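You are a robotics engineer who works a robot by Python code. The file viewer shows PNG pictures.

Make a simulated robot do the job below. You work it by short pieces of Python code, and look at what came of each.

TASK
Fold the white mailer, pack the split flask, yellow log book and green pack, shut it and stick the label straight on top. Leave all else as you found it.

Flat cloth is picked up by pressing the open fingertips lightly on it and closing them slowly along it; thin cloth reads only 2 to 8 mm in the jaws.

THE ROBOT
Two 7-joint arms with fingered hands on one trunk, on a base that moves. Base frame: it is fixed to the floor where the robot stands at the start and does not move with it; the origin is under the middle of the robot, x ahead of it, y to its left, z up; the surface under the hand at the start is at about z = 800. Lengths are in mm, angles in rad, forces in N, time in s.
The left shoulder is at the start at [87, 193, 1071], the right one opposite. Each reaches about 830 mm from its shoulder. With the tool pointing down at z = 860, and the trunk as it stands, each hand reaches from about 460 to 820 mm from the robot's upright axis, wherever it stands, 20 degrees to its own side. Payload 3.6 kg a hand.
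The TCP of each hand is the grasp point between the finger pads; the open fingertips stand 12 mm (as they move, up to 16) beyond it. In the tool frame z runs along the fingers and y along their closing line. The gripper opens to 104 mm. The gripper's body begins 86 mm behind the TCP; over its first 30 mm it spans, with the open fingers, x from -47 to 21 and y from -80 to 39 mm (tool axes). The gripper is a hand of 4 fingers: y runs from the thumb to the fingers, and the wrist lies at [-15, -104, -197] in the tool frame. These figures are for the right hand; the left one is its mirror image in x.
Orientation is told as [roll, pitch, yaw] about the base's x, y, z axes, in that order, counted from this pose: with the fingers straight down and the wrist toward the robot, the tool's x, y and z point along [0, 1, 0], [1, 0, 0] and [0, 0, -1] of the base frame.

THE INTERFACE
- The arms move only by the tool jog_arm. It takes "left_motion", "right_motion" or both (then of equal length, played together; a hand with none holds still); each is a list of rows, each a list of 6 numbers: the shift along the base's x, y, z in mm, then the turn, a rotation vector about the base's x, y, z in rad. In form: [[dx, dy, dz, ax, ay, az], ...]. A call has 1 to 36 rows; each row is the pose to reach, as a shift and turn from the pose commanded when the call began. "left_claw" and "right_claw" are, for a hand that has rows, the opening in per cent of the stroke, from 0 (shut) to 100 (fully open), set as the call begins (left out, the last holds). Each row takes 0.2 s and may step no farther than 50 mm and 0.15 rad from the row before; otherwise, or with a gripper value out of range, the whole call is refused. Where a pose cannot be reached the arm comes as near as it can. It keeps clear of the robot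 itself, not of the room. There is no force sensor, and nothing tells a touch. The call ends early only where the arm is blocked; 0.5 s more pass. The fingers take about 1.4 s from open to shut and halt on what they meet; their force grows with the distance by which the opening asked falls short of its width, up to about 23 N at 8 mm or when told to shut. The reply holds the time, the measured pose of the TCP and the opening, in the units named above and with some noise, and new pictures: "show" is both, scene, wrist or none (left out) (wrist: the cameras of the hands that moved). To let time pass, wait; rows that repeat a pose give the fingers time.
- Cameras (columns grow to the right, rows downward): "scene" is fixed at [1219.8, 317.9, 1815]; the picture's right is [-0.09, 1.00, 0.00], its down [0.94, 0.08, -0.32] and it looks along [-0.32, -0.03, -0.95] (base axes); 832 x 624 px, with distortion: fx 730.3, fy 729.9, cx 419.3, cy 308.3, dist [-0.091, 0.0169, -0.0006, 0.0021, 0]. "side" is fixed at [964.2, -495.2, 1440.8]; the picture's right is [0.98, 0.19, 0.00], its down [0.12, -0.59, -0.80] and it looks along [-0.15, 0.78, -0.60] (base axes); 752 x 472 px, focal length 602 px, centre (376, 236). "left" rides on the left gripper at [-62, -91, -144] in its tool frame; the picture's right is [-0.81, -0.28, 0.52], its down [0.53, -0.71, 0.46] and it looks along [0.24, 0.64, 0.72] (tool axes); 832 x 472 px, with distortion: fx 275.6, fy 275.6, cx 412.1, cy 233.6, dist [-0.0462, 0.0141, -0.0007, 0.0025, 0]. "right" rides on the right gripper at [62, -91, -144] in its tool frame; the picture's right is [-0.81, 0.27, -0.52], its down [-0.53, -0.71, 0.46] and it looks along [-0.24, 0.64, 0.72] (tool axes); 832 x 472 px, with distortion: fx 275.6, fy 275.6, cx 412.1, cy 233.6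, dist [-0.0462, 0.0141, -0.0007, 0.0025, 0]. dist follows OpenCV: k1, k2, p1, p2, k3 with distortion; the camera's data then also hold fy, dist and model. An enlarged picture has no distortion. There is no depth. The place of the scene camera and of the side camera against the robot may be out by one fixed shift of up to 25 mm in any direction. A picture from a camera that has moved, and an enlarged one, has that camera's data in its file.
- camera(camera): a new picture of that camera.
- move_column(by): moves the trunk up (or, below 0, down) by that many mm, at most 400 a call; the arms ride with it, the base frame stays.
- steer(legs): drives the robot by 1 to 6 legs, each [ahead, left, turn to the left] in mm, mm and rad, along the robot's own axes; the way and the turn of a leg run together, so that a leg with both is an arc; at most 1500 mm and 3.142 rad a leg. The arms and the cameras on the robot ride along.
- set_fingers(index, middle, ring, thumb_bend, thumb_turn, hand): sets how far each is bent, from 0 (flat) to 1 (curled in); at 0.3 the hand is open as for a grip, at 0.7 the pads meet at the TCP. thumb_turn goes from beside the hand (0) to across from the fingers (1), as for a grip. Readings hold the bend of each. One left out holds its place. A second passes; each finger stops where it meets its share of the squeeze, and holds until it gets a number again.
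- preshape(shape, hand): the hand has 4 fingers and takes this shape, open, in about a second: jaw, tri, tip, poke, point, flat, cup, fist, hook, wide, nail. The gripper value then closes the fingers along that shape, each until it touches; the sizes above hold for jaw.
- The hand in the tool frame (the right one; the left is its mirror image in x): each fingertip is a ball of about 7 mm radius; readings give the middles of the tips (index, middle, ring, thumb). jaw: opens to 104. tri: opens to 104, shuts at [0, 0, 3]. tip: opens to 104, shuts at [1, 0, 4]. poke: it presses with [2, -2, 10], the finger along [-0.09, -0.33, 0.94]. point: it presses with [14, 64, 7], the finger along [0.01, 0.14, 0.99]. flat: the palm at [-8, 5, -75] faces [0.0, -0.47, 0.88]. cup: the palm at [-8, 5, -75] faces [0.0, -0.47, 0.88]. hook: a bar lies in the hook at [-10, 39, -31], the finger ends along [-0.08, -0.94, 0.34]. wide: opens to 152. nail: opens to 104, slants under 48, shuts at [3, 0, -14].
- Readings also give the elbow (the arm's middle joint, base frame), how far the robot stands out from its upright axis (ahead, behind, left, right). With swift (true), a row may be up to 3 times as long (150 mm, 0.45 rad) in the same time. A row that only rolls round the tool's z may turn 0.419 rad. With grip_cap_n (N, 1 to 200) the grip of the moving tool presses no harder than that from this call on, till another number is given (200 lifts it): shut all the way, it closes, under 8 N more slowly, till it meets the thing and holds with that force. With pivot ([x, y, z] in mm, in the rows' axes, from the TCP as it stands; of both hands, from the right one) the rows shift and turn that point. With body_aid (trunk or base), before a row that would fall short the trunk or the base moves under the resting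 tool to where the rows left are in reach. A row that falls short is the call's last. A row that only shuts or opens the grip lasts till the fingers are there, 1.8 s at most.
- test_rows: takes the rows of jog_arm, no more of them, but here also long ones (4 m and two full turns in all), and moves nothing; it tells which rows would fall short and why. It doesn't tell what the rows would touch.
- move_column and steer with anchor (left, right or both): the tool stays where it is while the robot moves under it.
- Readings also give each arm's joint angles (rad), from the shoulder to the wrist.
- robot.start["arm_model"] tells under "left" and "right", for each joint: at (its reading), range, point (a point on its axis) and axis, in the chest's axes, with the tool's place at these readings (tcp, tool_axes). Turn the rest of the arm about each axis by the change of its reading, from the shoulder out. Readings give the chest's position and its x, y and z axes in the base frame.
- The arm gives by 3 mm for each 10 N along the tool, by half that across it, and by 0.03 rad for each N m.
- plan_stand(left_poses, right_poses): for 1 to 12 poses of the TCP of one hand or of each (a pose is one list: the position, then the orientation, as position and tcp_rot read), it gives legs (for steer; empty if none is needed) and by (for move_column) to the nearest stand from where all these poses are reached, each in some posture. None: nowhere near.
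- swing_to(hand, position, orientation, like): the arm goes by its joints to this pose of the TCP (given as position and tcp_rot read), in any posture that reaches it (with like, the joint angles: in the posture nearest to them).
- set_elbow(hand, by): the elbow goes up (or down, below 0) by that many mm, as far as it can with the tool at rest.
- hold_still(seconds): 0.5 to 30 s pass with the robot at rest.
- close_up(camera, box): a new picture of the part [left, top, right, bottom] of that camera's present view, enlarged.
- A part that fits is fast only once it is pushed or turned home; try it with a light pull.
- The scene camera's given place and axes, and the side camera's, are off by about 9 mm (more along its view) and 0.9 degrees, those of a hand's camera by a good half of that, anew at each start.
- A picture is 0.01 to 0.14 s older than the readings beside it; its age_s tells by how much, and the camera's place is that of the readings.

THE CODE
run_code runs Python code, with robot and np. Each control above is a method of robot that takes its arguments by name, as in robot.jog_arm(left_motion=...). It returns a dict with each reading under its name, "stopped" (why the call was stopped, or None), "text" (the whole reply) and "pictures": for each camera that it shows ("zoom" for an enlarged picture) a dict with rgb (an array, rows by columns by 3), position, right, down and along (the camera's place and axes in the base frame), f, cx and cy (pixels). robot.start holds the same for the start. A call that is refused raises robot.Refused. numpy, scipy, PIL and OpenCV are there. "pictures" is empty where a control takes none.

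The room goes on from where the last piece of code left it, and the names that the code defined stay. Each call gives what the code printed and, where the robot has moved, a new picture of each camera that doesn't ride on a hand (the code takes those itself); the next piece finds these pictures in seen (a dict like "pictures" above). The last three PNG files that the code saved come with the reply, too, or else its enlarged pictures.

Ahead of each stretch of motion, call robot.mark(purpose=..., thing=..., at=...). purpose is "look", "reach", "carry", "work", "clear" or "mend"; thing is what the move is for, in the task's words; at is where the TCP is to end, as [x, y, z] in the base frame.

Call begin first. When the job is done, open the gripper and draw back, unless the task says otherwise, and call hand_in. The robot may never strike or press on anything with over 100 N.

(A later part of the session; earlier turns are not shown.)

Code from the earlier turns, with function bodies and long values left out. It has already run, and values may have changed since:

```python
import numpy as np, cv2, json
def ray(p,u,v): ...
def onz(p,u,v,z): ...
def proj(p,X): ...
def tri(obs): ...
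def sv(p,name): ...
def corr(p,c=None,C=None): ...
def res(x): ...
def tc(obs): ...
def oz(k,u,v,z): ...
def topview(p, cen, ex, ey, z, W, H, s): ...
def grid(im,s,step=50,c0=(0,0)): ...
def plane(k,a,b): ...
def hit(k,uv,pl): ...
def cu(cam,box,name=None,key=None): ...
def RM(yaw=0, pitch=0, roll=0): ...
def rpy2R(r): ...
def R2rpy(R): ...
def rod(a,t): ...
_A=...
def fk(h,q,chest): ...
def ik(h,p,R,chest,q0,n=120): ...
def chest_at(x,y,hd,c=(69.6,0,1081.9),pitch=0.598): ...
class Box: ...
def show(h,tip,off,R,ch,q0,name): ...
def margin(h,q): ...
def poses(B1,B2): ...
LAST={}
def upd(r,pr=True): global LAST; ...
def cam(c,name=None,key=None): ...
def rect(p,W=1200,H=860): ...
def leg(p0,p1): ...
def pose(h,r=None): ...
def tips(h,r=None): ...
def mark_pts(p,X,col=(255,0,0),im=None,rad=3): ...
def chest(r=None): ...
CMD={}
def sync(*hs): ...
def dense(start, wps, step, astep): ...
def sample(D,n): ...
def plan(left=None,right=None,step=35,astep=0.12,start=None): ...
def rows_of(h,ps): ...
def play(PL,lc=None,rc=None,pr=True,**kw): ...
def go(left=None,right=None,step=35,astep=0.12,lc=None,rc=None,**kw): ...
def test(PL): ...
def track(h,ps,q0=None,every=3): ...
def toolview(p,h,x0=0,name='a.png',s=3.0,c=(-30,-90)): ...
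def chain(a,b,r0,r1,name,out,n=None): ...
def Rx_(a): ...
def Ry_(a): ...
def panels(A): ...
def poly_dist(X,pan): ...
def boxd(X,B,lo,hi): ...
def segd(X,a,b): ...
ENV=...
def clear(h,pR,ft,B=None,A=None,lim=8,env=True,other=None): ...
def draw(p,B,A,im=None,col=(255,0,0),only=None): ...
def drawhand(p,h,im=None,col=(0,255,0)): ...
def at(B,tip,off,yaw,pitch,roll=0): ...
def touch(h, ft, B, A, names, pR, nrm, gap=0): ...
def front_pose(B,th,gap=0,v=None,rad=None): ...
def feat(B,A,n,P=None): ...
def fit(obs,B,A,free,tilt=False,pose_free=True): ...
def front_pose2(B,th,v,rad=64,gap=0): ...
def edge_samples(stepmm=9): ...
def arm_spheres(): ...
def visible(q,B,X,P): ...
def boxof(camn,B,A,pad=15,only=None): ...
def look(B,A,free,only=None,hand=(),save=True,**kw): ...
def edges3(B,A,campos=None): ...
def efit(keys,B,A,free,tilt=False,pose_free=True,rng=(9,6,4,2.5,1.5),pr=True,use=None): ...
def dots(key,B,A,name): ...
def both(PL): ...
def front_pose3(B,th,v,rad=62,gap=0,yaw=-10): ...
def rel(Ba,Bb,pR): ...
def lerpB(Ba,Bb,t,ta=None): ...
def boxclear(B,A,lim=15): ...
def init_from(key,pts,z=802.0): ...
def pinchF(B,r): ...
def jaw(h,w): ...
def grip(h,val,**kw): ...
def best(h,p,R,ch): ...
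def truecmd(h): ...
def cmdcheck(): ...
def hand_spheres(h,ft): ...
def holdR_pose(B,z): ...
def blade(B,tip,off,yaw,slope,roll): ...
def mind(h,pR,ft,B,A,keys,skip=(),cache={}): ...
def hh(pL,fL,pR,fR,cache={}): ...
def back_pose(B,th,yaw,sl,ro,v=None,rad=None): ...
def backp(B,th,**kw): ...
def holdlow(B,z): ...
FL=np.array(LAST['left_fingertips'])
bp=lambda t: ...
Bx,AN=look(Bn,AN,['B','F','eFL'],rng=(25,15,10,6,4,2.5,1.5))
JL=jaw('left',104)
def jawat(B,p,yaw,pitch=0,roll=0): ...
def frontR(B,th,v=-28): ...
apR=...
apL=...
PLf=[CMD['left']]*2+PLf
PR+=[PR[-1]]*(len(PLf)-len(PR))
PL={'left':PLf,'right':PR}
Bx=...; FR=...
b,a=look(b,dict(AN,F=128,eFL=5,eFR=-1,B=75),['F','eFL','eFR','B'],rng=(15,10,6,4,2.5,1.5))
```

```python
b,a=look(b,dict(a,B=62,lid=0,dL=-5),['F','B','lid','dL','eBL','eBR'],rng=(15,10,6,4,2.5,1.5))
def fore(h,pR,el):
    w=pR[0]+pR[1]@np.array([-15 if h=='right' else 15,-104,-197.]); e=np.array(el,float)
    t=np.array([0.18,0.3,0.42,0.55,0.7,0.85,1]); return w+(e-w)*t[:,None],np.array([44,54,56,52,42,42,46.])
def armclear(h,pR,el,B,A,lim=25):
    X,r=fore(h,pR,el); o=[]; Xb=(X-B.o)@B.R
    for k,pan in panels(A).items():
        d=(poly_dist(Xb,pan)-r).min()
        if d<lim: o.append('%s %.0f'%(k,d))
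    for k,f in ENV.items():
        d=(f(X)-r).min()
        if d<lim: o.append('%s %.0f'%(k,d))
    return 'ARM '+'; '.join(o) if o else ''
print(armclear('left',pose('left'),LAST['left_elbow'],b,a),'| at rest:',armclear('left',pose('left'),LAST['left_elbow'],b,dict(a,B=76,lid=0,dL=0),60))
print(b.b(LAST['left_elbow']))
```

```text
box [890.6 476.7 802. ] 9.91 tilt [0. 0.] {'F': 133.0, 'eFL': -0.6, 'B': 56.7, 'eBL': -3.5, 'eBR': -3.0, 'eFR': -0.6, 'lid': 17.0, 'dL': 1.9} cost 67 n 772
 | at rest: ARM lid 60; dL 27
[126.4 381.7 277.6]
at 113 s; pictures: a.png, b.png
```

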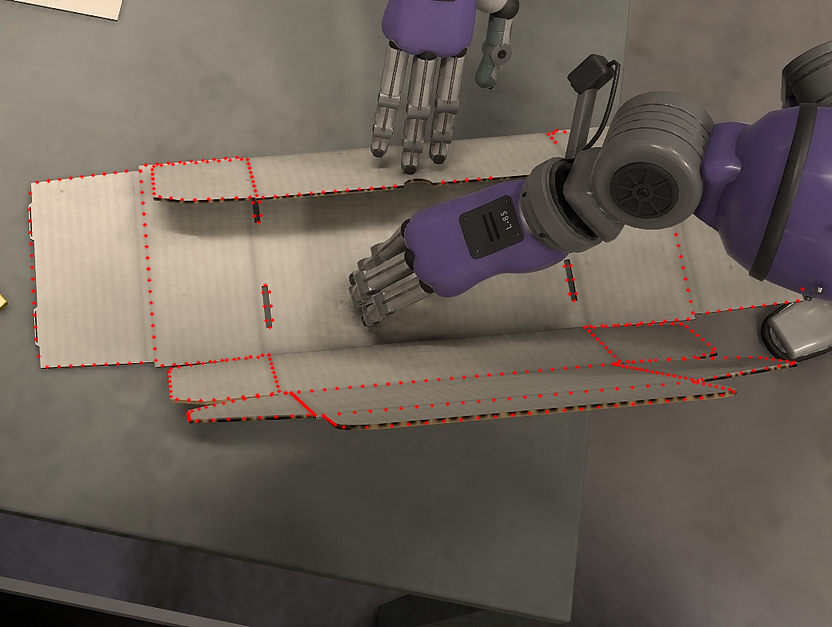

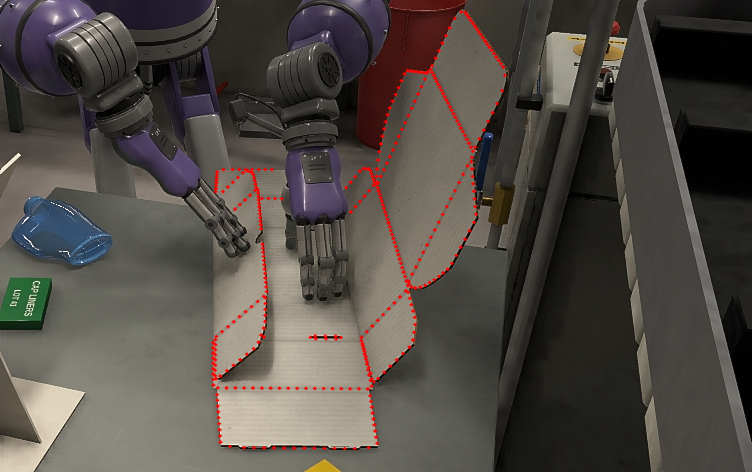

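```python
Bx=Box(b.o[0],b.o[1],b.hd,802.3); AN=a
p,R=CMD['right']
play(both({'right':[(p+Bx.R@np.array([2,0,-4.]),R),(p+Bx.R@np.array([4,0,-9.]),R)]}))
b,a=look(Bx,dict(AN,F=141),['F','eFL','eFR'],rng=(10,6,4,2.5,1.5),save=False)
upd(robot.hold_still(seconds=25),False)
b,a=look(b,a,['F','eFL','eFR','B','lid'],rng=(10,6,4,2.5,1.5)); print([b.b(t) for t in tips('right')])
```

```text
t 114.3 rows 2
  right [738.1 478.2 848.4] err [ 0.9 -2.2  6.6] [-0.4 -1.7  0.4] w 50.6 bend [0.0, 0.0, 0.0, 0.97, 0.05] q [1.6, 0.39, -0.82, 0.95, 1.19, -1.4, -0.77] el [489.9, 682.4, 1039.3]
  left [913.4 494.3 812.6] err [ 3.3 -5.9  8.1] [-1.7 -0.7  0.1] w 101.9 bend [0.31, 0.3, 0.3, 0.3, 0.97] q [1.83, 0.13, -1.63, 0.87, 0.94, -0.84, 0.87] el [949.2, 877.0, 1078.5]
box [890.6 476.8 802.3] 9.9 tilt [0. 0.] {'F': 137.6, 'eFL': -7.5, 'B': 56.7, 'eBL': -3.5, 'eBR': -3.0, 'eFR': -6.5, 'lid': 17.0, 'dL': 1.9} cost 60 n 758
box [894.6 478.5 802.3] 8.59 tilt [0. 0.] {'F': 137.5, 'eFL': -8.5, 'B': 57.2, 'eBL': -3.5, 'eBR': -3.0, 'eFR': -6.8, 'lid': 17.1, 'dL': 1.9} cost 61 n 763
[array([-54. ,  21.1,  46.1]), array([-49.9,  -9.1,  40.6]), array([-61.1, -23.4,  46.5]), array([-97.8,  53.5,  81.3])]
at 139 s; pictures: scene, side, a.png, b.png
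```

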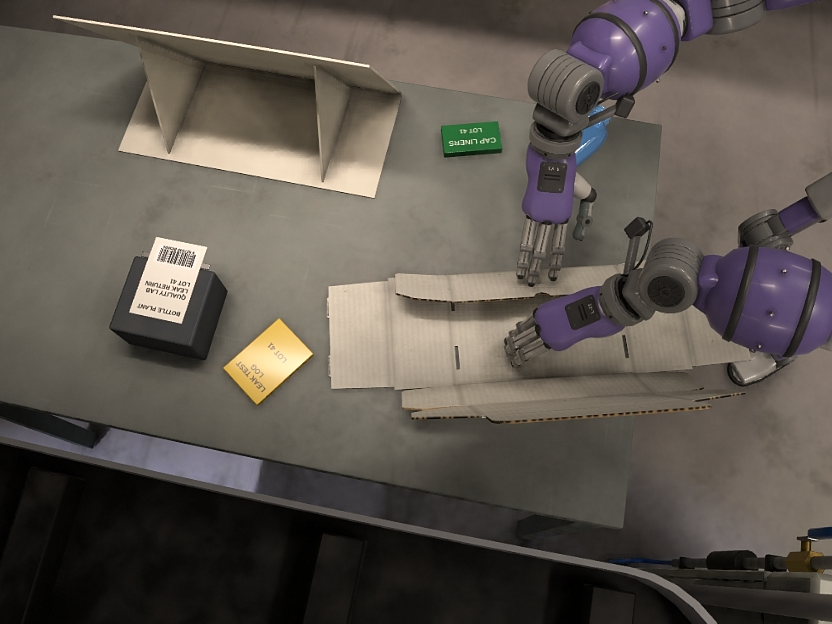

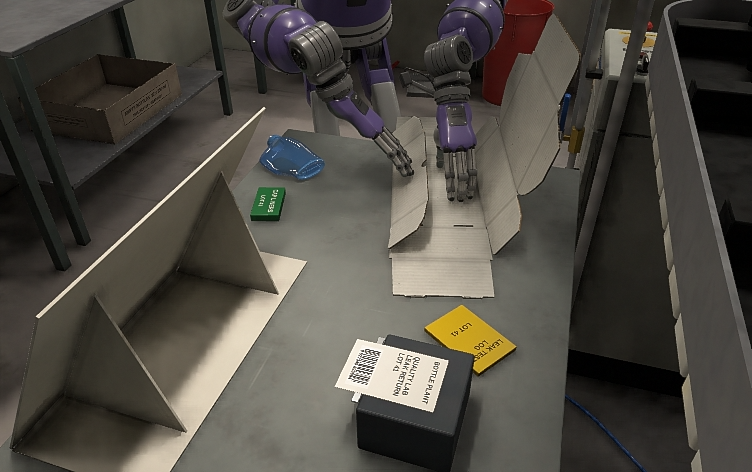

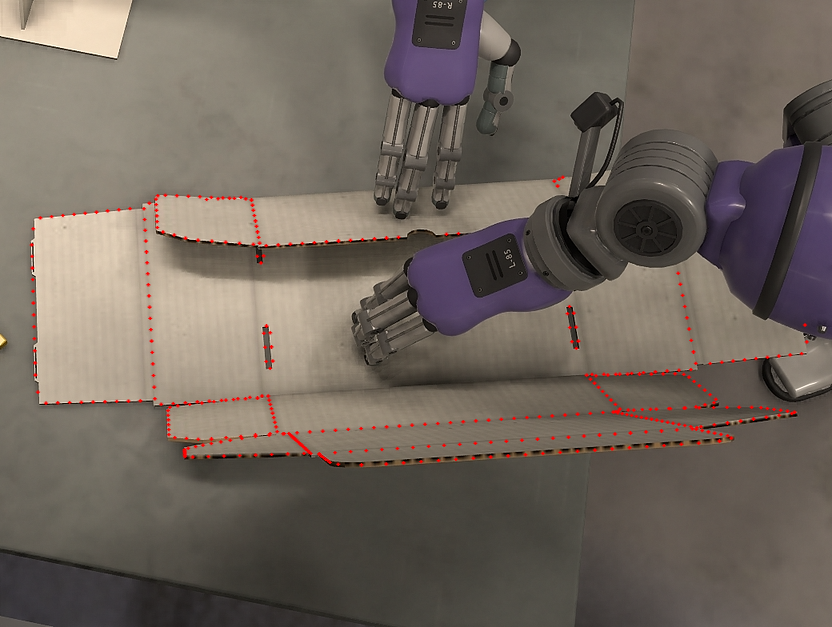

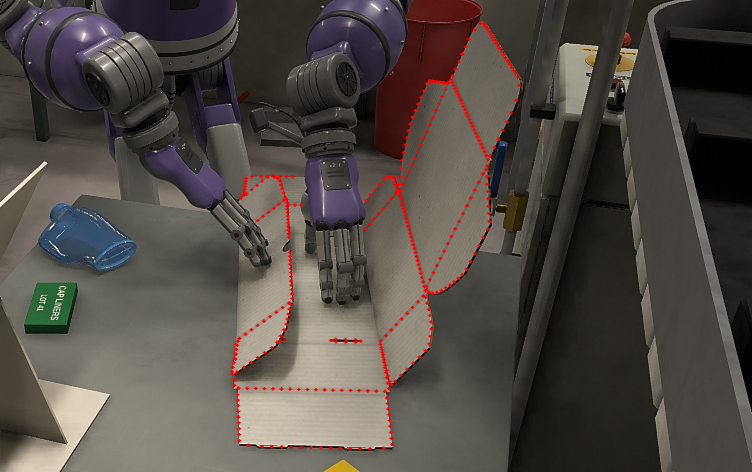

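```python
Bx=Box(b.o[0],b.o[1],b.hd,802.3); AN=a
def frontR(B,th,v=-2,yaw=-9):
    I=lambda xs,ys:np.interp(th,xs,ys)
    t=np.radians(th); d=np.array([-np.cos(t),0,np.sin(t)]); n=np.array([-np.sin(t),0,-np.cos(t)])
    w=blade(B,np.array([-81,v,-1.5])+d*I([45,90,143],[60,56,54])+n*8.5,FR[1],yaw,I([45,80,143],[32,37,50]),0)
    ft=B.b(w[0]+FR[:3]@w[1].T); pen=8.5-((ft-[-81,0,-1.5])@n).min(); return (w[0]+B.R@n*pen,w[1])
W=[frontR(Bx,t) for t in range(134,60,-8)]
robot.mark(purpose='clear',thing='white mailer front wall',at=W[-1][0].tolist())
play(both(plan(right=W,step=10,astep=0.09)))
b,a=look(Bx,dict(AN,F=76,eFL=-2,eFR=-2),['F','eFL','eFR'],rng=(20,15,10,6,4,2.5,1.5)); print(clear('right',pose('right'),LAST['right_fingertips'],b,a,lim=40))
```

```text
t 142.0 rows 8
  right [674.3 470.6 827.2] err [-0.2  0.4  1.5] [-0.1  0.1  0.1] w 50.8 bend [0.0, 0.0, 0.0, 0.98, 0.06] q [1.39, 0.59, -0.63, 1.08, 1.39, -1.3, -0.98] el [413.0, 698.6, 1004.7]
  left [913.4 494.5 812.9] err [ 3.3 -5.7  8.4] [-1.7 -0.7  0.1] w 102.0 bend [0.31, 0.3, 0.3, 0.3, 0.97] q [1.83, 0.14, -1.63, 0.88, 0.93, -0.85, 0.87] el [949.6, 875.9, 1080.3]
box [894.6 478.6 802.3] 8.6 tilt [0. 0.] {'F': 80.9, 'eFL': -1.6, 'B': 57.2, 'eBL': -3.5, 'eBR': -3.0, 'eFR': -1.1, 'lid': 17.1, 'dL': 1.9} cost 69 n 821
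F:middle_tip 19; flask:thumb_tip 28
at 142 s; pictures: scene, side, a.png, b.png
```

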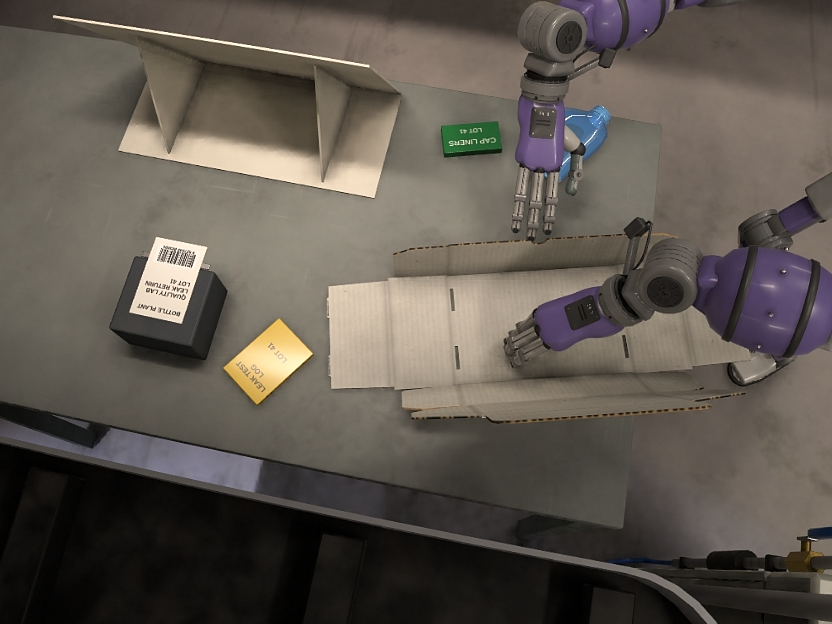

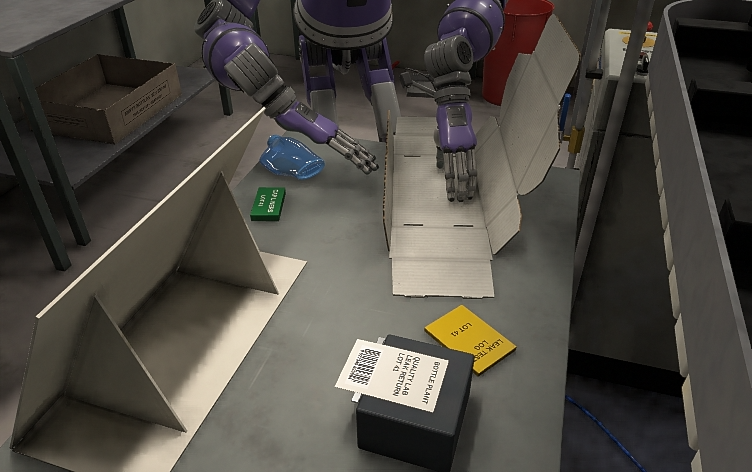

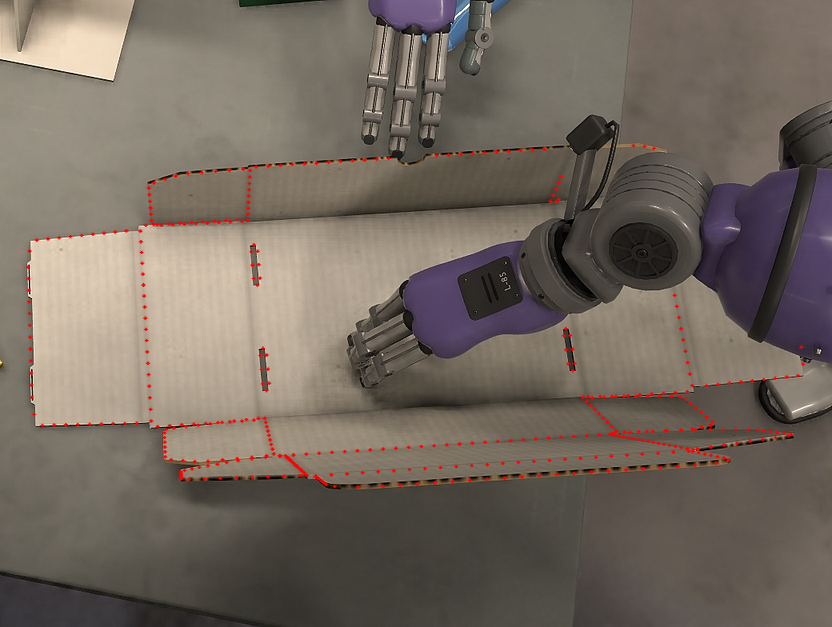

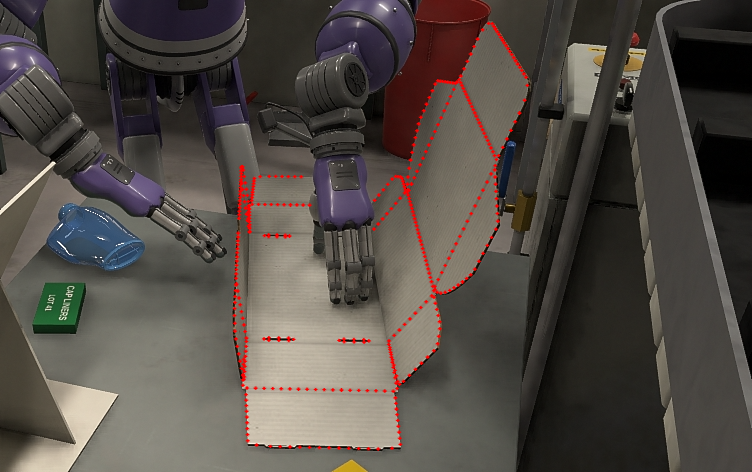

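```python
Bx=Box(b.o[0],b.o[1],b.hd,802.3); AN=a
def elbows(h,ps,ch=None,q0=None):
    q=np.array(q0 if q0 is not None else LAST[h+'_joint angles']); ch=ch or chest(); E=[]
    for p,R in ps:
        q,e,an,P=ik(h,p,R,ch,q); E.append((P[3],q.copy(),e))
    return E
def check(PL,B,A,ft,lim=10,alim=25,Af=None,ch=None,q0=None):
    EL={h:elbows(h,ps,ch,None if q0 is None else q0[h]) for h,ps in PL.items()}; n=len(next(iter(PL.values())))
    for i in range(n):
        A_=Af(i) if Af else A; o=[]
        for h in PL:
            h2='left' if h=='right' else 'right'; oth=((PL[h2][i] if h2 in PL else pose(h2)),ft[h2])
            s_=clear(h,PL[h][i],ft[h],B,A_,lim=lim,other=oth if(h=='left' or 'left' not in PL) else None); s2=armclear(h,PL[h][i],EL[h][i][0],B,A_,alim)
            if s_ or s2 or EL[h][i][2]>1: o.append('%s %s %s %s'%(h[0].upper(),s_,s2,'IKerr %.0f'%EL[h][i][2] if EL[h][i][2]>1 else ''))
        if o: print(i,' | '.join(o))
    return EL
STEP=np.array([25,-85,0.]); sb=STEP@Bx.R; print(sb)
holdR=lambda B,z:blade(B,[30,-45,z],FR[1],0,52,0)
preR=holdR(Bx,112); preR=(preR[0]-STEP,preR[1])
apL=[(*jawat(Bx,[22,15,30],-84,0),20),jawat(Bx,[-5,120,48],-88,8),jawat(Bx,[-40,285,58],-98,22)]
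apR=[blade(Bx,[-128,-2,75],FR[1],-8,38,0),blade(Bx,[-112,2,112],FR[1],-6,44,0),blade(Bx,[-80,10,116],FR[1],-4,48,0),preR]
PLf=plan(left=apL,step=38)['left']; PR=plan(right=apR,step=30)['right']; PR=[CMD['right']]*(len(PLf)-len(PR)+1)+PR; PLf+=[PLf[-1]]
PL={'left':PLf,'right':PR}; FTn={'left':JL,'right':FR}
EL=check(PL,Bx,AN,FTn); test(PL)
ch=chest(); ch2=(ch[0]+STEP,ch[1])
print(clear('left',(PLf[-1][0]+STEP,PLf[-1][1]),JL,Bx,AN,lim=25),'|',clear('right',holdR(Bx,7),FR,Bx,dict(AN,B=85),lim=25),'|',clear('right',holdR(Bx,-8),FR,Bx,AN,lim=12))
print(elbows('right',[holdR(Bx,7)],ch2))
```

```text
[ 12.  -87.8   0. ]
0 L base:middle_tip 9  
every row is in reach
left fingertips at the last pose, as now bent (base frame): [[807.0, 699.0, 880.0], [824.0, 697.0, 879.0], [841.0, 699.0, 883.0], [812.0, 809.0, 837.0]]
right fingertips at the last pose, as now bent (base frame): [[894.0, 544.0, 922.0], [906.0, 522.0, 914.0], [903.0, 499.0, 922.0], [845.0, 563.0, 960.0]]
 | base:middle_tip 0; F:thumb1 13; table:middle_tip 4 | base:ring_tip -8 (middle2 -1); F:thumb1 1; table:middle_tip -12 (middle2 3)
[(array([ 568.7,  609.2, 1039.5]), array([ 1.6,  0.2, -0.9,  0.8,  1.2, -1.4, -0.8]), np.float64(0.0021585525308055265))]
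at 142 s; pictures: scene, side
```

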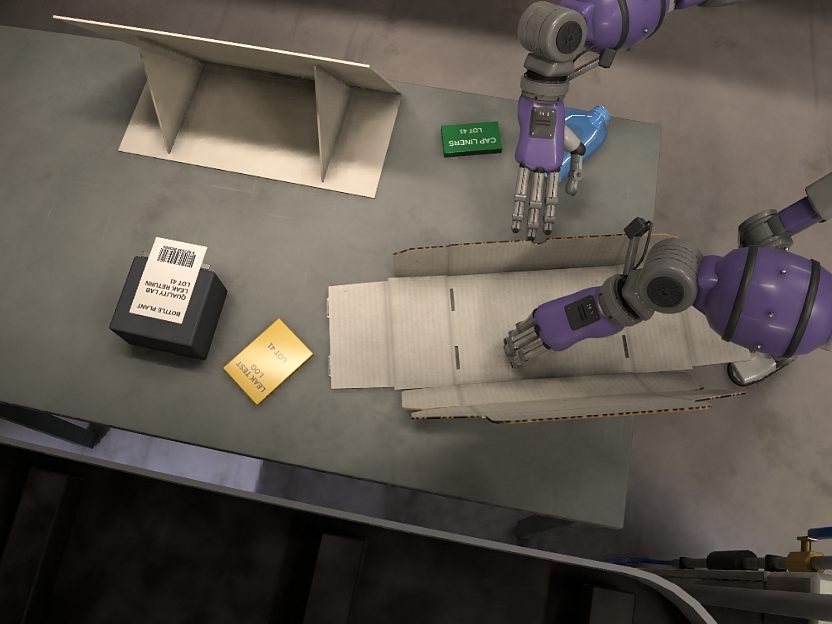

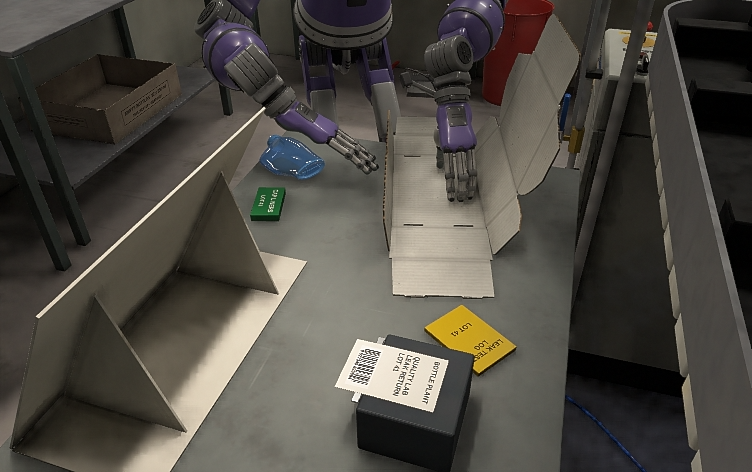

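```python
robot.mark(purpose='reach',thing='white mailer base and near ears',at=(PLf[-1][0]+STEP).tolist())
play(PL)
p0=LAST['robot x, y, heading']; r=upd(robot.steer(legs=[leg(p0,[p0[0]+STEP[0],p0[1]+STEP[1],p0[2]])])); sync(); print(r['robot x, y, heading'])
b,a=look(Bx,AN,['F','B','lid','eFL','eBL'],rng=(10,6,4,2.5,1.5)); cmdcheck()
print([b.b(t) for t in tips('right')],[b.b(t) for t in tips('left')])
```

```text
t 145.2 rows 10
  left [809.6 752.3 860.9] err [-2.8 -2.1  0.6] [ 0.1  0.  -0.1] w 101.6 bend [0.31, 0.3, 0.3, 0.3, 0.97] q [1.64, 0.82, -1.77, 2.43, -0.05, -1.22, 1.47] el [1082.8, 1047.0, 1047.3]
  right [799.5 514.5 925.6] err [ 1.6 -3.1  1. ] [0.1 0.  0.3] w 50.8 bend [0.0, 0.0, 0.0, 0.97, 0.06] q [1.78, 0.26, -0.88, 0.94, 1.21, -1.58, -0.74] el [537.7, 675.6, 1081.5]
t 147.0 stopped None
  left [835.3, 665.2, 860.7] [0.0, -21.9, -89.6] w 101.6 q [1.64, 0.82, -1.77, 2.43, -0.05, -1.22, 1.47] el [1108.8, 959.4, 1049.4]
  right [823.6, 427.5, 926.5] [0.1, 16.0, 8.9] w 50.8 q [1.78, 0.26, -0.88, 0.93, 1.21, -1.58, -0.74] el [567.2, 589.0, 1081.9]
[624.0, 1032.5, -1.11]
box [894.6 478.6 802.3] 8.54 tilt [0. 0.] {'F': 80.8, 'eFL': -1.8, 'B': 57.5, 'eBL': -3.1, 'eBR': -3.0, 'eFR': -1.1, 'lid': 16.9, 'dL': 1.9} cost 79 n 891
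left true-mine [0.1 0.4 0.1]
right true-mine [-0.5  0.8 -0.1]
[array([ 21.2, -27.1, 120.7]), array([ 29.2, -50.4, 113.2]), array([ 22.4, -72.1, 120.2]), array([-25.1,  -0.8, 159.2])] [array([-44.8, 139.8,  77.1]), array([-27.6, 136.1,  77.1]), array([-10.5, 135.2,  80.9]), array([-23.3, 248.2,  35.3])]
at 147 s; pictures: scene, side, a.png, b.png
```

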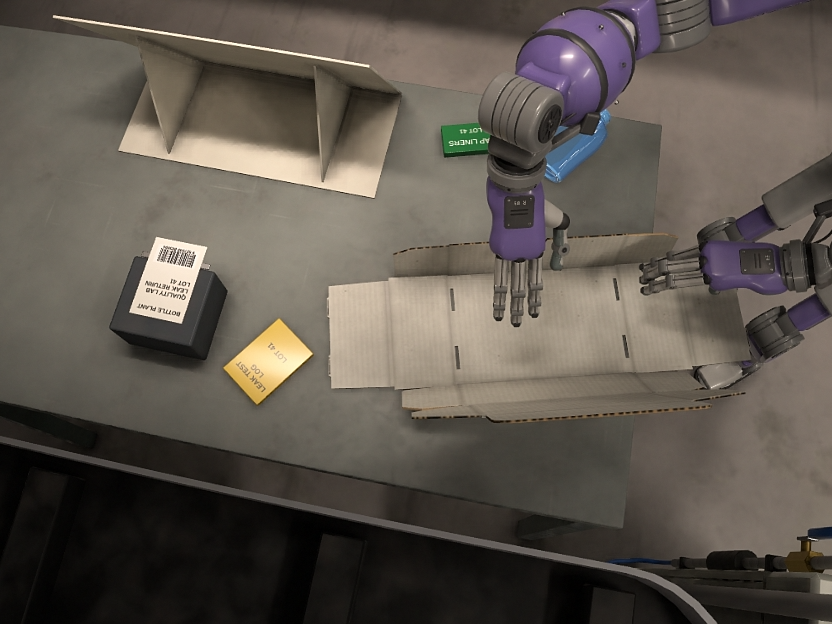

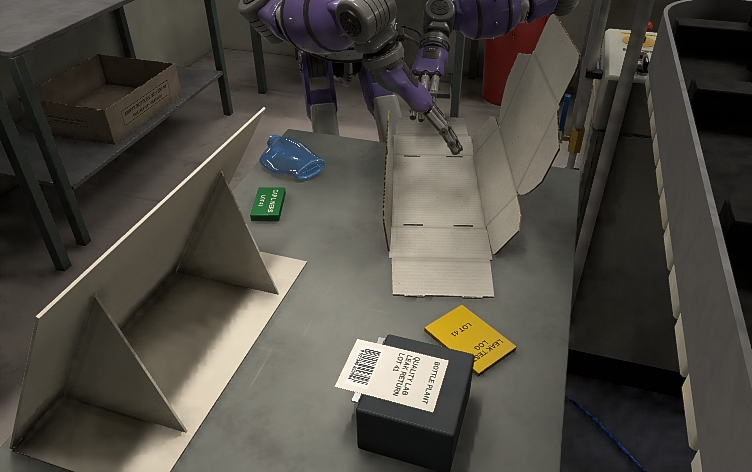

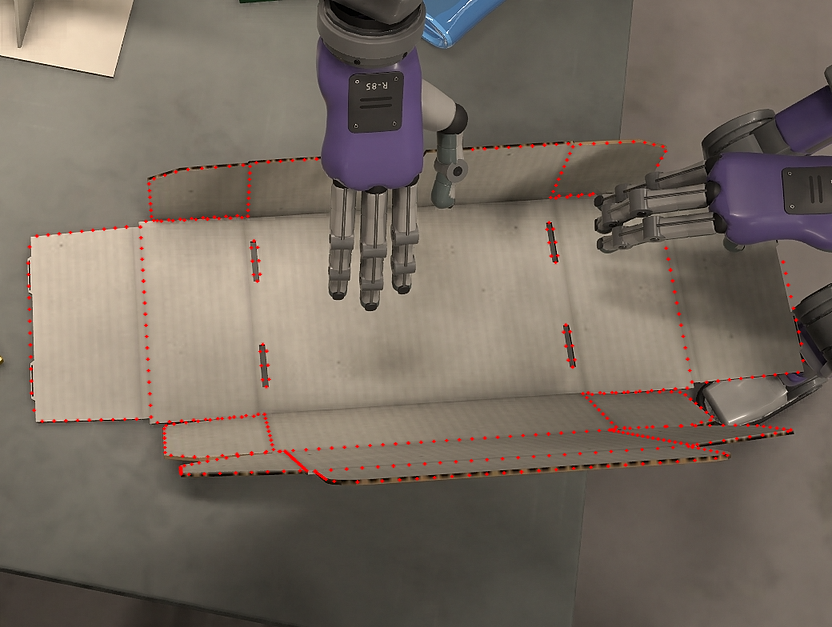

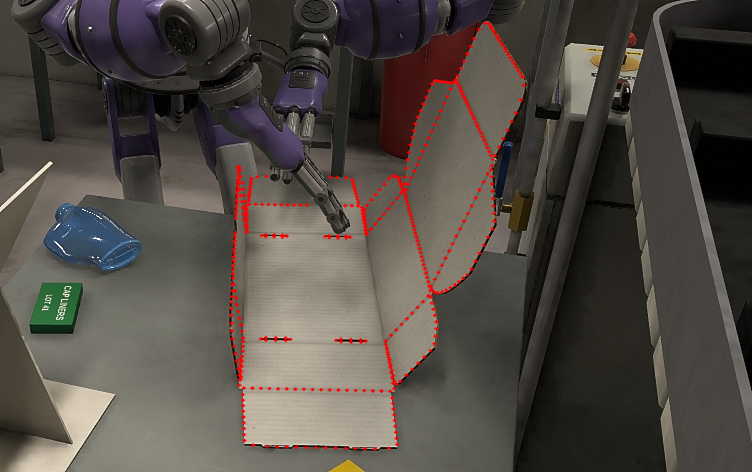

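```python
import inspect
from PIL import Image
r=robot.camera(camera='scene'); Image.fromarray(r['pictures']['scene']['rgb']).save('s.png')
r=robot.camera(camera='side'); Image.fromarray(r['pictures']['side']['rgb']).save('t.png')
print(b.o,b.hd,a)
print(Bx.o,Bx.hd,AN)
print(CMD)
print(r['text'][:1500])
```

```text
[894.6 478.6 802.3] 8.539706820135654 {'F': 80.83881878250804, 'eFL': -1.816382762836118, 'B': 57.51250314888147, 'eBL': -3.050005122115765, 'eBR': -3.045827971867972, 'eFR': -1.0749522165857701, 'lid': 16.870226669571622, 'dL': 1.8522465159929054}
[894.6 478.6 802.3] 8.595062777683893 {'F': 80.92364815196026, 'eFL': -1.5708033863842232, 'B': 57.23718617857038, 'eBL': -3.523978279894644, 'eBR': -3.045827971867972, 'eFR': -1.0749522165857701, 'lid': 17.066603087333718, 'dL': 1.8522465159929054}
{'left': (array([835.3, 665.2, 860.7]), array([[ 1. ,  0. ,  0. ],
       [ 0. , -0.9, -0.4],
       [ 0. ,  0.4, -0.9]])), 'right': (array([823.6, 427.5, 926.5]), array([[-0.2,  0.9, -0.3],
       [ 1. ,  0.1, -0. ],
       [ 0. , -0.3, -1. ]]))}
taken
at 147 s; pictures: s.png, t.png
```

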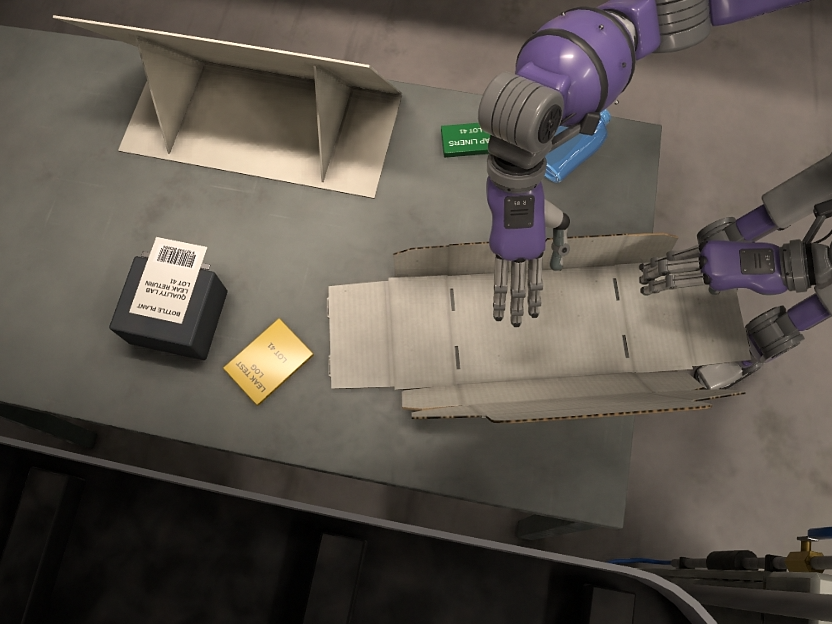

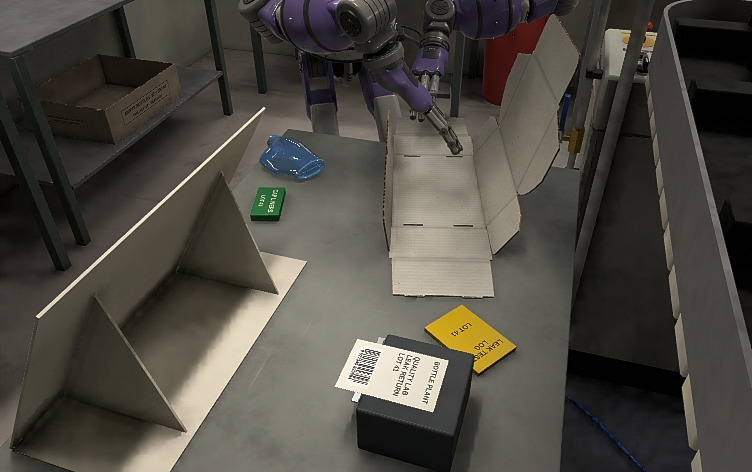

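```python
Bx,AN=b,dict(a)
print({h:_A[h]['rg'].round(2).tolist() for h in _A})
from scipy.optimize import brentq
_HC={}
def HS(h,ft):
    k=(h,np.round(ft,1).tobytes())
    if k not in _HC: _HC[k]=hand_spheres(h,ft)
    return _HC[k]
def pnorm(A,key):
    # inner (fold-direction) normal of a panel in box axes
    A2=dict(A); A2[key]=A.get(key,0)+0.01
    o,d,e,_=panels(A)[key]; d2=panels(A2)[key][1]; n=d2-d; return n/np.linalg.norm(n)
def cpose(h,ft,R,B,A,key,s,t,ref,gap=0,side=-1,info=False):
    o,d,e,poly=panels(A)[key]; n=pnorm(A,key)*side; C,r,N=HS(h,ft)
    def P(x): return B.w(*(o+d*s+e*t+n*x))-R@ref
    def f(x):
        Xb=(P(x)+C@R.T-B.o)@B.R; return (poly_dist(Xb,(o,d,e,poly))-r).min()-gap
    x=120.
    while f(x-2)>0 and x>-30: x-=2
    if x>-30: x=brentq(f,x-2,x)
    if info:
        Xb=(P(x)+C@R.T-B.o)@B.R; i=(poly_dist(Xb,(o,d,e,poly))-r).argmin(); print('   ',key,A[key],'x %.0f'%x,N[i],'s,t',((Xb[i]-o)@d).round(),((Xb[i]-o)@e).round(),'ref',B.b(P(x)+R@ref))
    return (P(x),R)
def bR(B,yaw,slope,roll=0): return blade(B,[0,0,0],[0,0,0],yaw,slope,roll)[1]
holdP=blade(Bx,[38,-45,-5],FR[1],0,55,0)
J0=jaw('left',0)
for nm,ft,ref,Rf in (('blade',FL,FL[1],lambda th:bR(Bx,-98,50)),('jaw0',J0,J0[1],lambda th:RM(Bx.hd-98,55))):
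    print(nm); ps=[];As=[]
    for th in (0,30,60,90,110,130,145):
        A=dict(AN,eFL=th,F=82); p=cpose('left',ft,Rf(th),Bx,A,'eFL',55,22,ref,info=True); ps.append(p); As.append(A)
    EL=check({'left':ps,'right':[holdP]*len(ps)},Bx,AN,{'left':ft,'right':FR},Af=lambda i:As[i])
    for e in EL['left']: print(e[0],e[1].round(2).tolist(),round(e[2],1))
print(EL['right'][0])
```

```text
{'left': [[-1.15, 2.97], [-0.4, 2.57], [-2.57, 2.57], [0.03, 2.51], [-2.86, 2.86], [-2.01, 2.01], [-3.0, 3.0]], 'right': [[-1.15, 2.97], [-0.4, 2.57], [-2.57, 2.57], [0.03, 2.51], [-2.86, 2.86], [-2.01, 2.01], [-3.0, 3.0]]}
blade
    eFL 0 x 37 ring2 s,t 82.0 51.0 ref [-121.2  177.5   15.1]
    eFL 30 x 26 ring_tip s,t 70.0 26.0 ref [-79.1 183.1  21. ]
    eFL 60 x 16 ring_tip s,t 77.0 26.0 ref [-44.9 164.1  25.8]
    eFL 90 x 9 middle_tip s,t 55.0 22.0 ref [-29.6 131.   27.9]
    eFL 110 x 9 middle_tip s,t 55.0 22.0 ref [-30.  111.7  27.9]
    eFL 130 x 13 index_tip s,t 32.0 33.0 ref [-34.2  96.9  27.3]
    eFL 145 x 18 index_tip s,t 34.0 33.0 ref [-37.8  88.   26.8]
0 L eFL:ring2 -0   | R base:index_tip -7 (middle2 3); table:middle_tip -8  
1 L eFL:ring_tip -0 (ring2 3)   | R base:index_tip -7 (middle2 3); table:middle_tip -8  
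2 L eFL:ring_tip 0 ARM pipes 15  | R base:index_tip -7 (middle2 3); table:middle_tip -8  
3 L eFL:middle_tip -0 ARM pipes 12  | R base:index_tip -7 (middle2 3); table:middle_tip -8  
4 L eFL:middle_tip -0 ARM pipes 18  | R base:index_tip -7 (middle2 3); table:middle_tip -8  
5 L eFL:index_tip 0   | R base:index_tip -7 (middle2 3); table:middle_tip -8  
6 L eFL:index_tip 0   | R base:index_tip -7 (middle2 3); table:middle_tip -8  
[1036.   847.1 1044.1] [1.71, 0.4, -1.71, 2.33, 0.73, -1.57, 1.49] 0.0
[1071.1  884.1 1053. ] [1.72, 0.56, -1.69, 2.41, 0.74, -1.53, 1.41] 0.0
[1092.6  912.3 1063.9] [1.73, 0.68, -1.64, 2.38, 0.79, -1.45, 1.28] 0.0
[1095.7  914.  1070.6] [1.75, 0.69, -1.61, 2.27, 0.85, -1.38, 1.17] 0.0
[1091.4  905.4 1071.6] [1.76, 0.66, -1.59, 2.2, 0.88, -1.36, 1.13] 0.0
[1085.6  895.8 1071.4] [1.77, 0.63, -1.59, 2.14, 0.89, -1.35, 1.11] 0.0
[1081.4  889.3 1071. ] [1.77, 0.6, -1.58, 2.1, 0.9, -1.35, 1.1] 0.0
jaw0
    eFL 0 x 39 ring1 s,t 81.0 68.0 ref [-122.3  177.5   14.9]
    eFL 30 x 27 ring2 s,t 65.0 40.0 ref [-79.9 183.6  20.9]
    eFL 60 x 20 ring2 s,t 72.0 40.0 ref [-46.6 166.9  25.6]
    eFL 90 x 11 middle2 s,t 57.0 40.0 ref [-29.6 133.3  27.9]
    eFL 110 x 12 index_tip s,t 38.0 25.0 ref [-29.  114.6  28. ]
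    eFL 130 x 17 index_tip s,t 41.0 25.0 ref [-31.5 100.2  27.7]
    eFL 145 x 20 index_tip s,t 43.0 25.0 ref [-36.2  89.2  27. ]
0 L eFL:ring1 -0; table:thumb_tip -0   | R base:index_tip -7 (middle2 3); table:middle_tip -8  
1 L eFL:ring2 0; oL:thumb_tip 4; bL:thumb3 7; iL:thumb2 7   | R base:index_tip -7 (middle2 3); table:middle_tip -8  
2 L eFL:ring2 0; oL:thumb_tip 7   | R base:index_tip -7 (middle2 3); table:middle_tip -8  
3 L eFL:middle2 0; oL:thumb_tip 9   | R base:index_tip -7 (middle2 3); table:middle_tip -8  
4 L base:thumb_tip 9; eFL:index_tip -0 (middle2 2); oL:thumb_tip 9   | R base:index_tip -7 (middle2 3); table:middle_tip -8  
5 L base:thumb_tip 9; eFL:index_tip -0 (index2 3)   | R base:index_tip -7 (middle2 3); table:middle_tip -8  
6 L base:thumb_tip 8; eFL:index_tip -0 (index2 2); iL:wrist 10   | R base:index_tip -7 (middle2 3); table:middle_tip -8  
[1012.5  954.9  921.6] [1.17, 0.49, -1.86, 2.0, -1.14, -1.32, 1.78] 0.0
[1045.1  976.8  942.2] [1.2, 0.62, -1.87, 2.07, -1.17, -1.28, 1.84] 0.0
[1066.   982.7  963.5] [1.27, 0.71, -1.87, 2.07, -1.15, -1.22, 1.92] 0.0
[1072.2  970.8  976.6] [1.34, 0.71, -1.85, 2.01, -1.1, -1.15, 1.98] 0.0
[1069.8  959.8  978.8] [1.37, 0.68, -1.84, 1.96, -1.07, -1.13, 2.0] 0.0
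[1065.9  949.9  979.1] [1.38, 0.65, -1.83, 1.92, -1.05, -1.11, 2.01] 0.0
[1061.1  941.   978.2] [1.39, 0.62, -1.82, 1.88, -1.03, -1.1, 2.01] 0.0
(array([ 588.8,  612.3, 1036.7]), array([ 1.6,  0.2, -0.9,  0.8,  1.1, -1.4, -0.8]), np.float64(0.010890205831779607))
at 147 s; pictures: none, as the robot has not moved
```

```python
for nm,ft,ref,Rw,Rf in (('blade',FL,FL[1],lambda th:bR(Bx,-105,25),lambda th:bR(Bx,-105,45)),('jaw0',J0,J0[1],lambda th:RM(Bx.hd-105,65),lambda th:RM(Bx.hd-105,55))):
    print(nm); ps=[];As=[]
    for th in (57,70,82,95):
        A=dict(AN,B=th); p=cpose('left',ft,Rw(th),Bx,A,'B',45,100,ref,info=True); ps.append(p); As.append(A)
    for th in (0,30,60,90,110,130,145):
        A=dict(AN,eBL=th,B=82); p=cpose('left',ft,Rf(th),Bx,A,'eBL',55,24,ref,info=True); ps.append(p); As.append(A)
    EL=check({'left':ps,'right':[holdP]*len(ps)},Bx,AN,{'left':ft,'right':FR},Af=lambda i:As[i],lim=15)
    for e in EL['left']: print(e[0],e[1].round(2).tolist(),round(e[2],1))
cu('side',[520,0,752,230],'a.png'); cu('scene',[620,420,832,624],'b.png'); cam('left','c.png')
```

```text
blade
    B 57 x 29 index3 s,t 43.0 123.0 ref [129.4 100.   20.7]
    B 70 x 28 index3 s,t 48.0 123.0 ref [123.1 100.   31.1]
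    B 82 x 28 index_tip s,t 46.0 116.0 ref [115.  100.   39.2]
    B 95 x 27 index_tip s,t 50.0 116.0 ref [104.2 100.   45.7]
    eBL 0 x 30 index2 s,t 78.0 43.0 ref [113.7 177.5  18.1]
    eBL 30 x 19 index_tip s,t 78.0 28.0 ref [ 73.4 179.6  23.8]
    eBL 60 x 9 middle_tip s,t 55.0 24.0 ref [ 41.4 157.4  28.3]
    eBL 90 x 9 middle_tip s,t 55.0 24.0 ref [ 29.9 131.   29.9]
    eBL 110 x 14 ring_tip s,t 34.0 33.0 ref [ 28.4 116.8  30.1]
    eBL 130 x 21 ring_tip s,t 38.0 33.0 ref [ 29.5 103.   30. ]
    eBL 145 x 25 ring_tip s,t 41.0 33.0 ref [33.  91.6 29.5]
0 L B:index3 -0 (index2 0); eBL:thumb_tip -7 (index1 -5) ARM pipes 9  | R base:index_tip -7 (middle2 3); table:middle_tip -8  
1 L B:index3 0 (index2 1); eBL:thumb_tip -3 (index1 -1) ARM pipes 11  | R base:index_tip -7 (middle2 3); table:middle_tip -8  
2 L B:index_tip -0 (index2 3); eBL:thumb3 -1 (index2 1) ARM pipes 14  | R base:index_tip -7 (middle2 3); table:middle_tip -8  
3 L B:index_tip -0; eBL:thumb3 -2 ARM pipes 18  | R base:index_tip -7 (middle2 3); table:middle_tip -8  
4 L eBL:index2 0   | R base:index_tip -7 (middle2 3); table:middle_tip -8  
5 L eBL:index_tip 0   | R base:index_tip -7 (middle2 3); table:middle_tip -8  
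6 L eBL:middle_tip -0 ARM pipes -3  | R base:index_tip -7 (middle2 3); table:middle_tip -8  
7 L eBL:middle_tip 0 ARM pipes -17  | R base:index_tip -7 (middle2 3); table:middle_tip -8  
8 L eBL:ring_tip 0 ARM pipes -19  | R base:index_tip -7 (middle2 3); table:middle_tip -8  
9 L eBL:ring_tip -0; dL:palm 7 ARM pipes -19  | R base:index_tip -7 (middle2 3); table:middle_tip -8  
10 L eBL:ring_tip -0; dL:palm -2 ARM pipes -18  | R base:index_tip -7 (middle2 3); table:middle_tip -8  
[1137.4 1064.3 1104. ] [1.77, 1.2, -1.91, 2.05, 0.32, -0.41, 1.06] 0.0
[1138.  1064.5 1107.8] [1.8, 1.21, -1.92, 2.08, 0.35, -0.44, 1.04] 0.0
[1138.3 1062.9 1109.7] [1.81, 1.21, -1.92, 2.12, 0.36, -0.47, 1.05] 0.0
[1138.5 1059.2 1110.1] [1.82, 1.19, -1.91, 2.15, 0.36, -0.51, 1.06] 0.0
[1139.9 1081.9 1135.6] [2.01, 1.28, -2.0, 2.3, 0.89, -0.82, 0.69] 0.0
[1140.9 1053.1 1132.4] [2.0, 1.19, -1.99, 2.38, 0.79, -0.91, 0.87] 0.0
[1137.1 1005.3 1132. ] [2.02, 1.04, -1.97, 2.36, 0.79, -0.97, 1.0] 0.0
[1131.1  975.4 1134.6] [2.03, 0.94, -1.96, 2.28, 0.83, -0.97, 1.01] 0.0
[1128.1  964.4 1136.3] [2.04, 0.9, -1.96, 2.23, 0.86, -0.95, 1.0] 0.0
[1125.5  955.8 1137.8] [2.05, 0.88, -1.95, 2.18, 0.89, -0.94, 0.97] 0.0
[1123.9  950.9 1139. ] [2.06, 0.86, -1.95, 2.14, 0.92, -0.92, 0.94] 0.0
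jaw0
    B 57 x 39 index1 s,t 67.0 127.0 ref [138.  100.   15.1]
    B 70 x 33 index1 s,t 73.0 127.0 ref [127.4 100.   29.5]
    B 82 x 28 index2 s,t 72.0 122.0 ref [114.5 100.   39.2]
    B 95 x 25 index_tip s,t 47.0 105.0 ref [101.7 100.   45.5]
    eBL 0 x 30 index1 s,t 76.0 60.0 ref [113.8 177.5  18.1]
    eBL 30 x 22 index2 s,t 71.0 39.0 ref [ 75.7 181.   23.5]
    eBL 60 x 12 index_tip s,t 71.0 22.0 ref [ 43.3 160.8  28. ]
    eBL 90 x 12 ring2 s,t 41.0 47.0 ref [ 29.9 134.1  29.9]
    eBL 110 x 16 ring2 s,t 42.0 47.0 ref [ 27.6 119.1  30.2]
    eBL 130 x 20 ring2 s,t 45.0 47.0 ref [ 29.7 102.7  29.9]
    eBL 145 x 22 ring_tip s,t 47.0 30.0 ref [34.9 90.3 29.2]
0 L B:index1 -0; eBL:index1 -5; lid:middle1 11; dL:index1 10; table:thumb3 -2 ARM pipes 23  | R base:index_tip -7 (middle2 3); table:middle_tip -8  
1 L B:index1 -0; eBL:index1 -2; lid:index1 8; dL:index1 7; iL:camera 9; table:thumb3 12   | R base:index_tip -7 (middle2 3); table:middle_tip -8  
2 L B:index2 0; eBL:index1 -0; lid:index1 6; dL:index1 5; iL:camera 2   | R base:index_tip -7 (middle2 3); table:middle_tip -8  
3 L B:index_tip 0 (index2 1); eBL:index2 4; lid:index2 7; dL:index1 8; iL:camera 2   | R base:index_tip -7 (middle2 3); table:middle_tip -8  
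4 L eBL:index1 0   | R base:index_tip -7 (middle2 3); table:middle_tip -8  
5 L eBL:index2 -0; oL:thumb_tip 5; bL:thumb3 7; iL:thumb2 8   | R base:index_tip -7 (middle2 3); table:middle_tip -8  
6 L eBL:index_tip -0 (middle2 0); oL:thumb_tip 9; bL:thumb2 14   | R base:index_tip -7 (middle2 3); table:middle_tip -8  
7 L eBL:ring2 0; oL:thumb_tip 11; table:thumb_tip 15   | R base:index_tip -7 (middle2 3); table:middle_tip -8  
8 L base:thumb_tip 12; eBL:ring2 -0; oL:thumb_tip 11; table:thumb_tip 15   | R base:index_tip -7 (middle2 3); table:middle_tip -8  
9 L base:thumb_tip 11; eBL:ring2 -0; dL:palm 13; oL:thumb3 13; table:thumb_tip 15   | R base:index_tip -7 (middle2 3); table:middle_tip -8  
10 L base:thumb_tip 10; eBL:ring_tip 0 (ring2 0); dL:palm 7; oL:thumb2 14; iL:camera 13; table:thumb_tip 14   | R base:index_tip -7 (middle2 3); table:middle_tip -8  
[1100.3 1028.5 1001.2] [1.27, 0.93, -1.66, 1.53, -1.82, -0.95, 2.89] 0.0
[1101.6 1035.6 1002.6] [1.25, 0.95, -1.6, 1.61, -1.8, -0.9, 2.84] 0.0
[1100.5 1040.  1000.2] [1.22, 0.95, -1.54, 1.67, -1.77, -0.86, 2.78] 0.0
[1098.2 1042.2  996.1] [1.19, 0.95, -1.5, 1.71, -1.75, -0.83, 2.72] 0.0
[1109.4 1102.1 1025. ] [1.05, 1.15, -1.48, 1.92, -1.69, -0.75, 2.62] 0.0
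[1101.8 1100.4 1009.1] [0.98, 1.1, -1.43, 2.01, -1.59, -0.74, 2.43] 0.0
[1092.1 1080.9  987.9] [0.99, 1.01, -1.4, 2.02, -1.47, -0.71, 2.26] 0.0
[1085.3 1059.1  975.6] [1.03, 0.93, -1.39, 1.97, -1.39, -0.68, 2.2] 0.0
[1082.5 1048.1  971.7] [1.06, 0.89, -1.38, 1.94, -1.37, -0.66, 2.19] 0.0
[1080.3 1037.6  969.3] [1.08, 0.86, -1.37, 1.89, -1.36, -0.63, 2.21] 0.0
[1079.3 1031.   968.6] [1.1, 0.84, -1.36, 1.84, -1.37, -0.6, 2.24] 0.0
at 147 s; pictures: a.png, b.png, c.png
```

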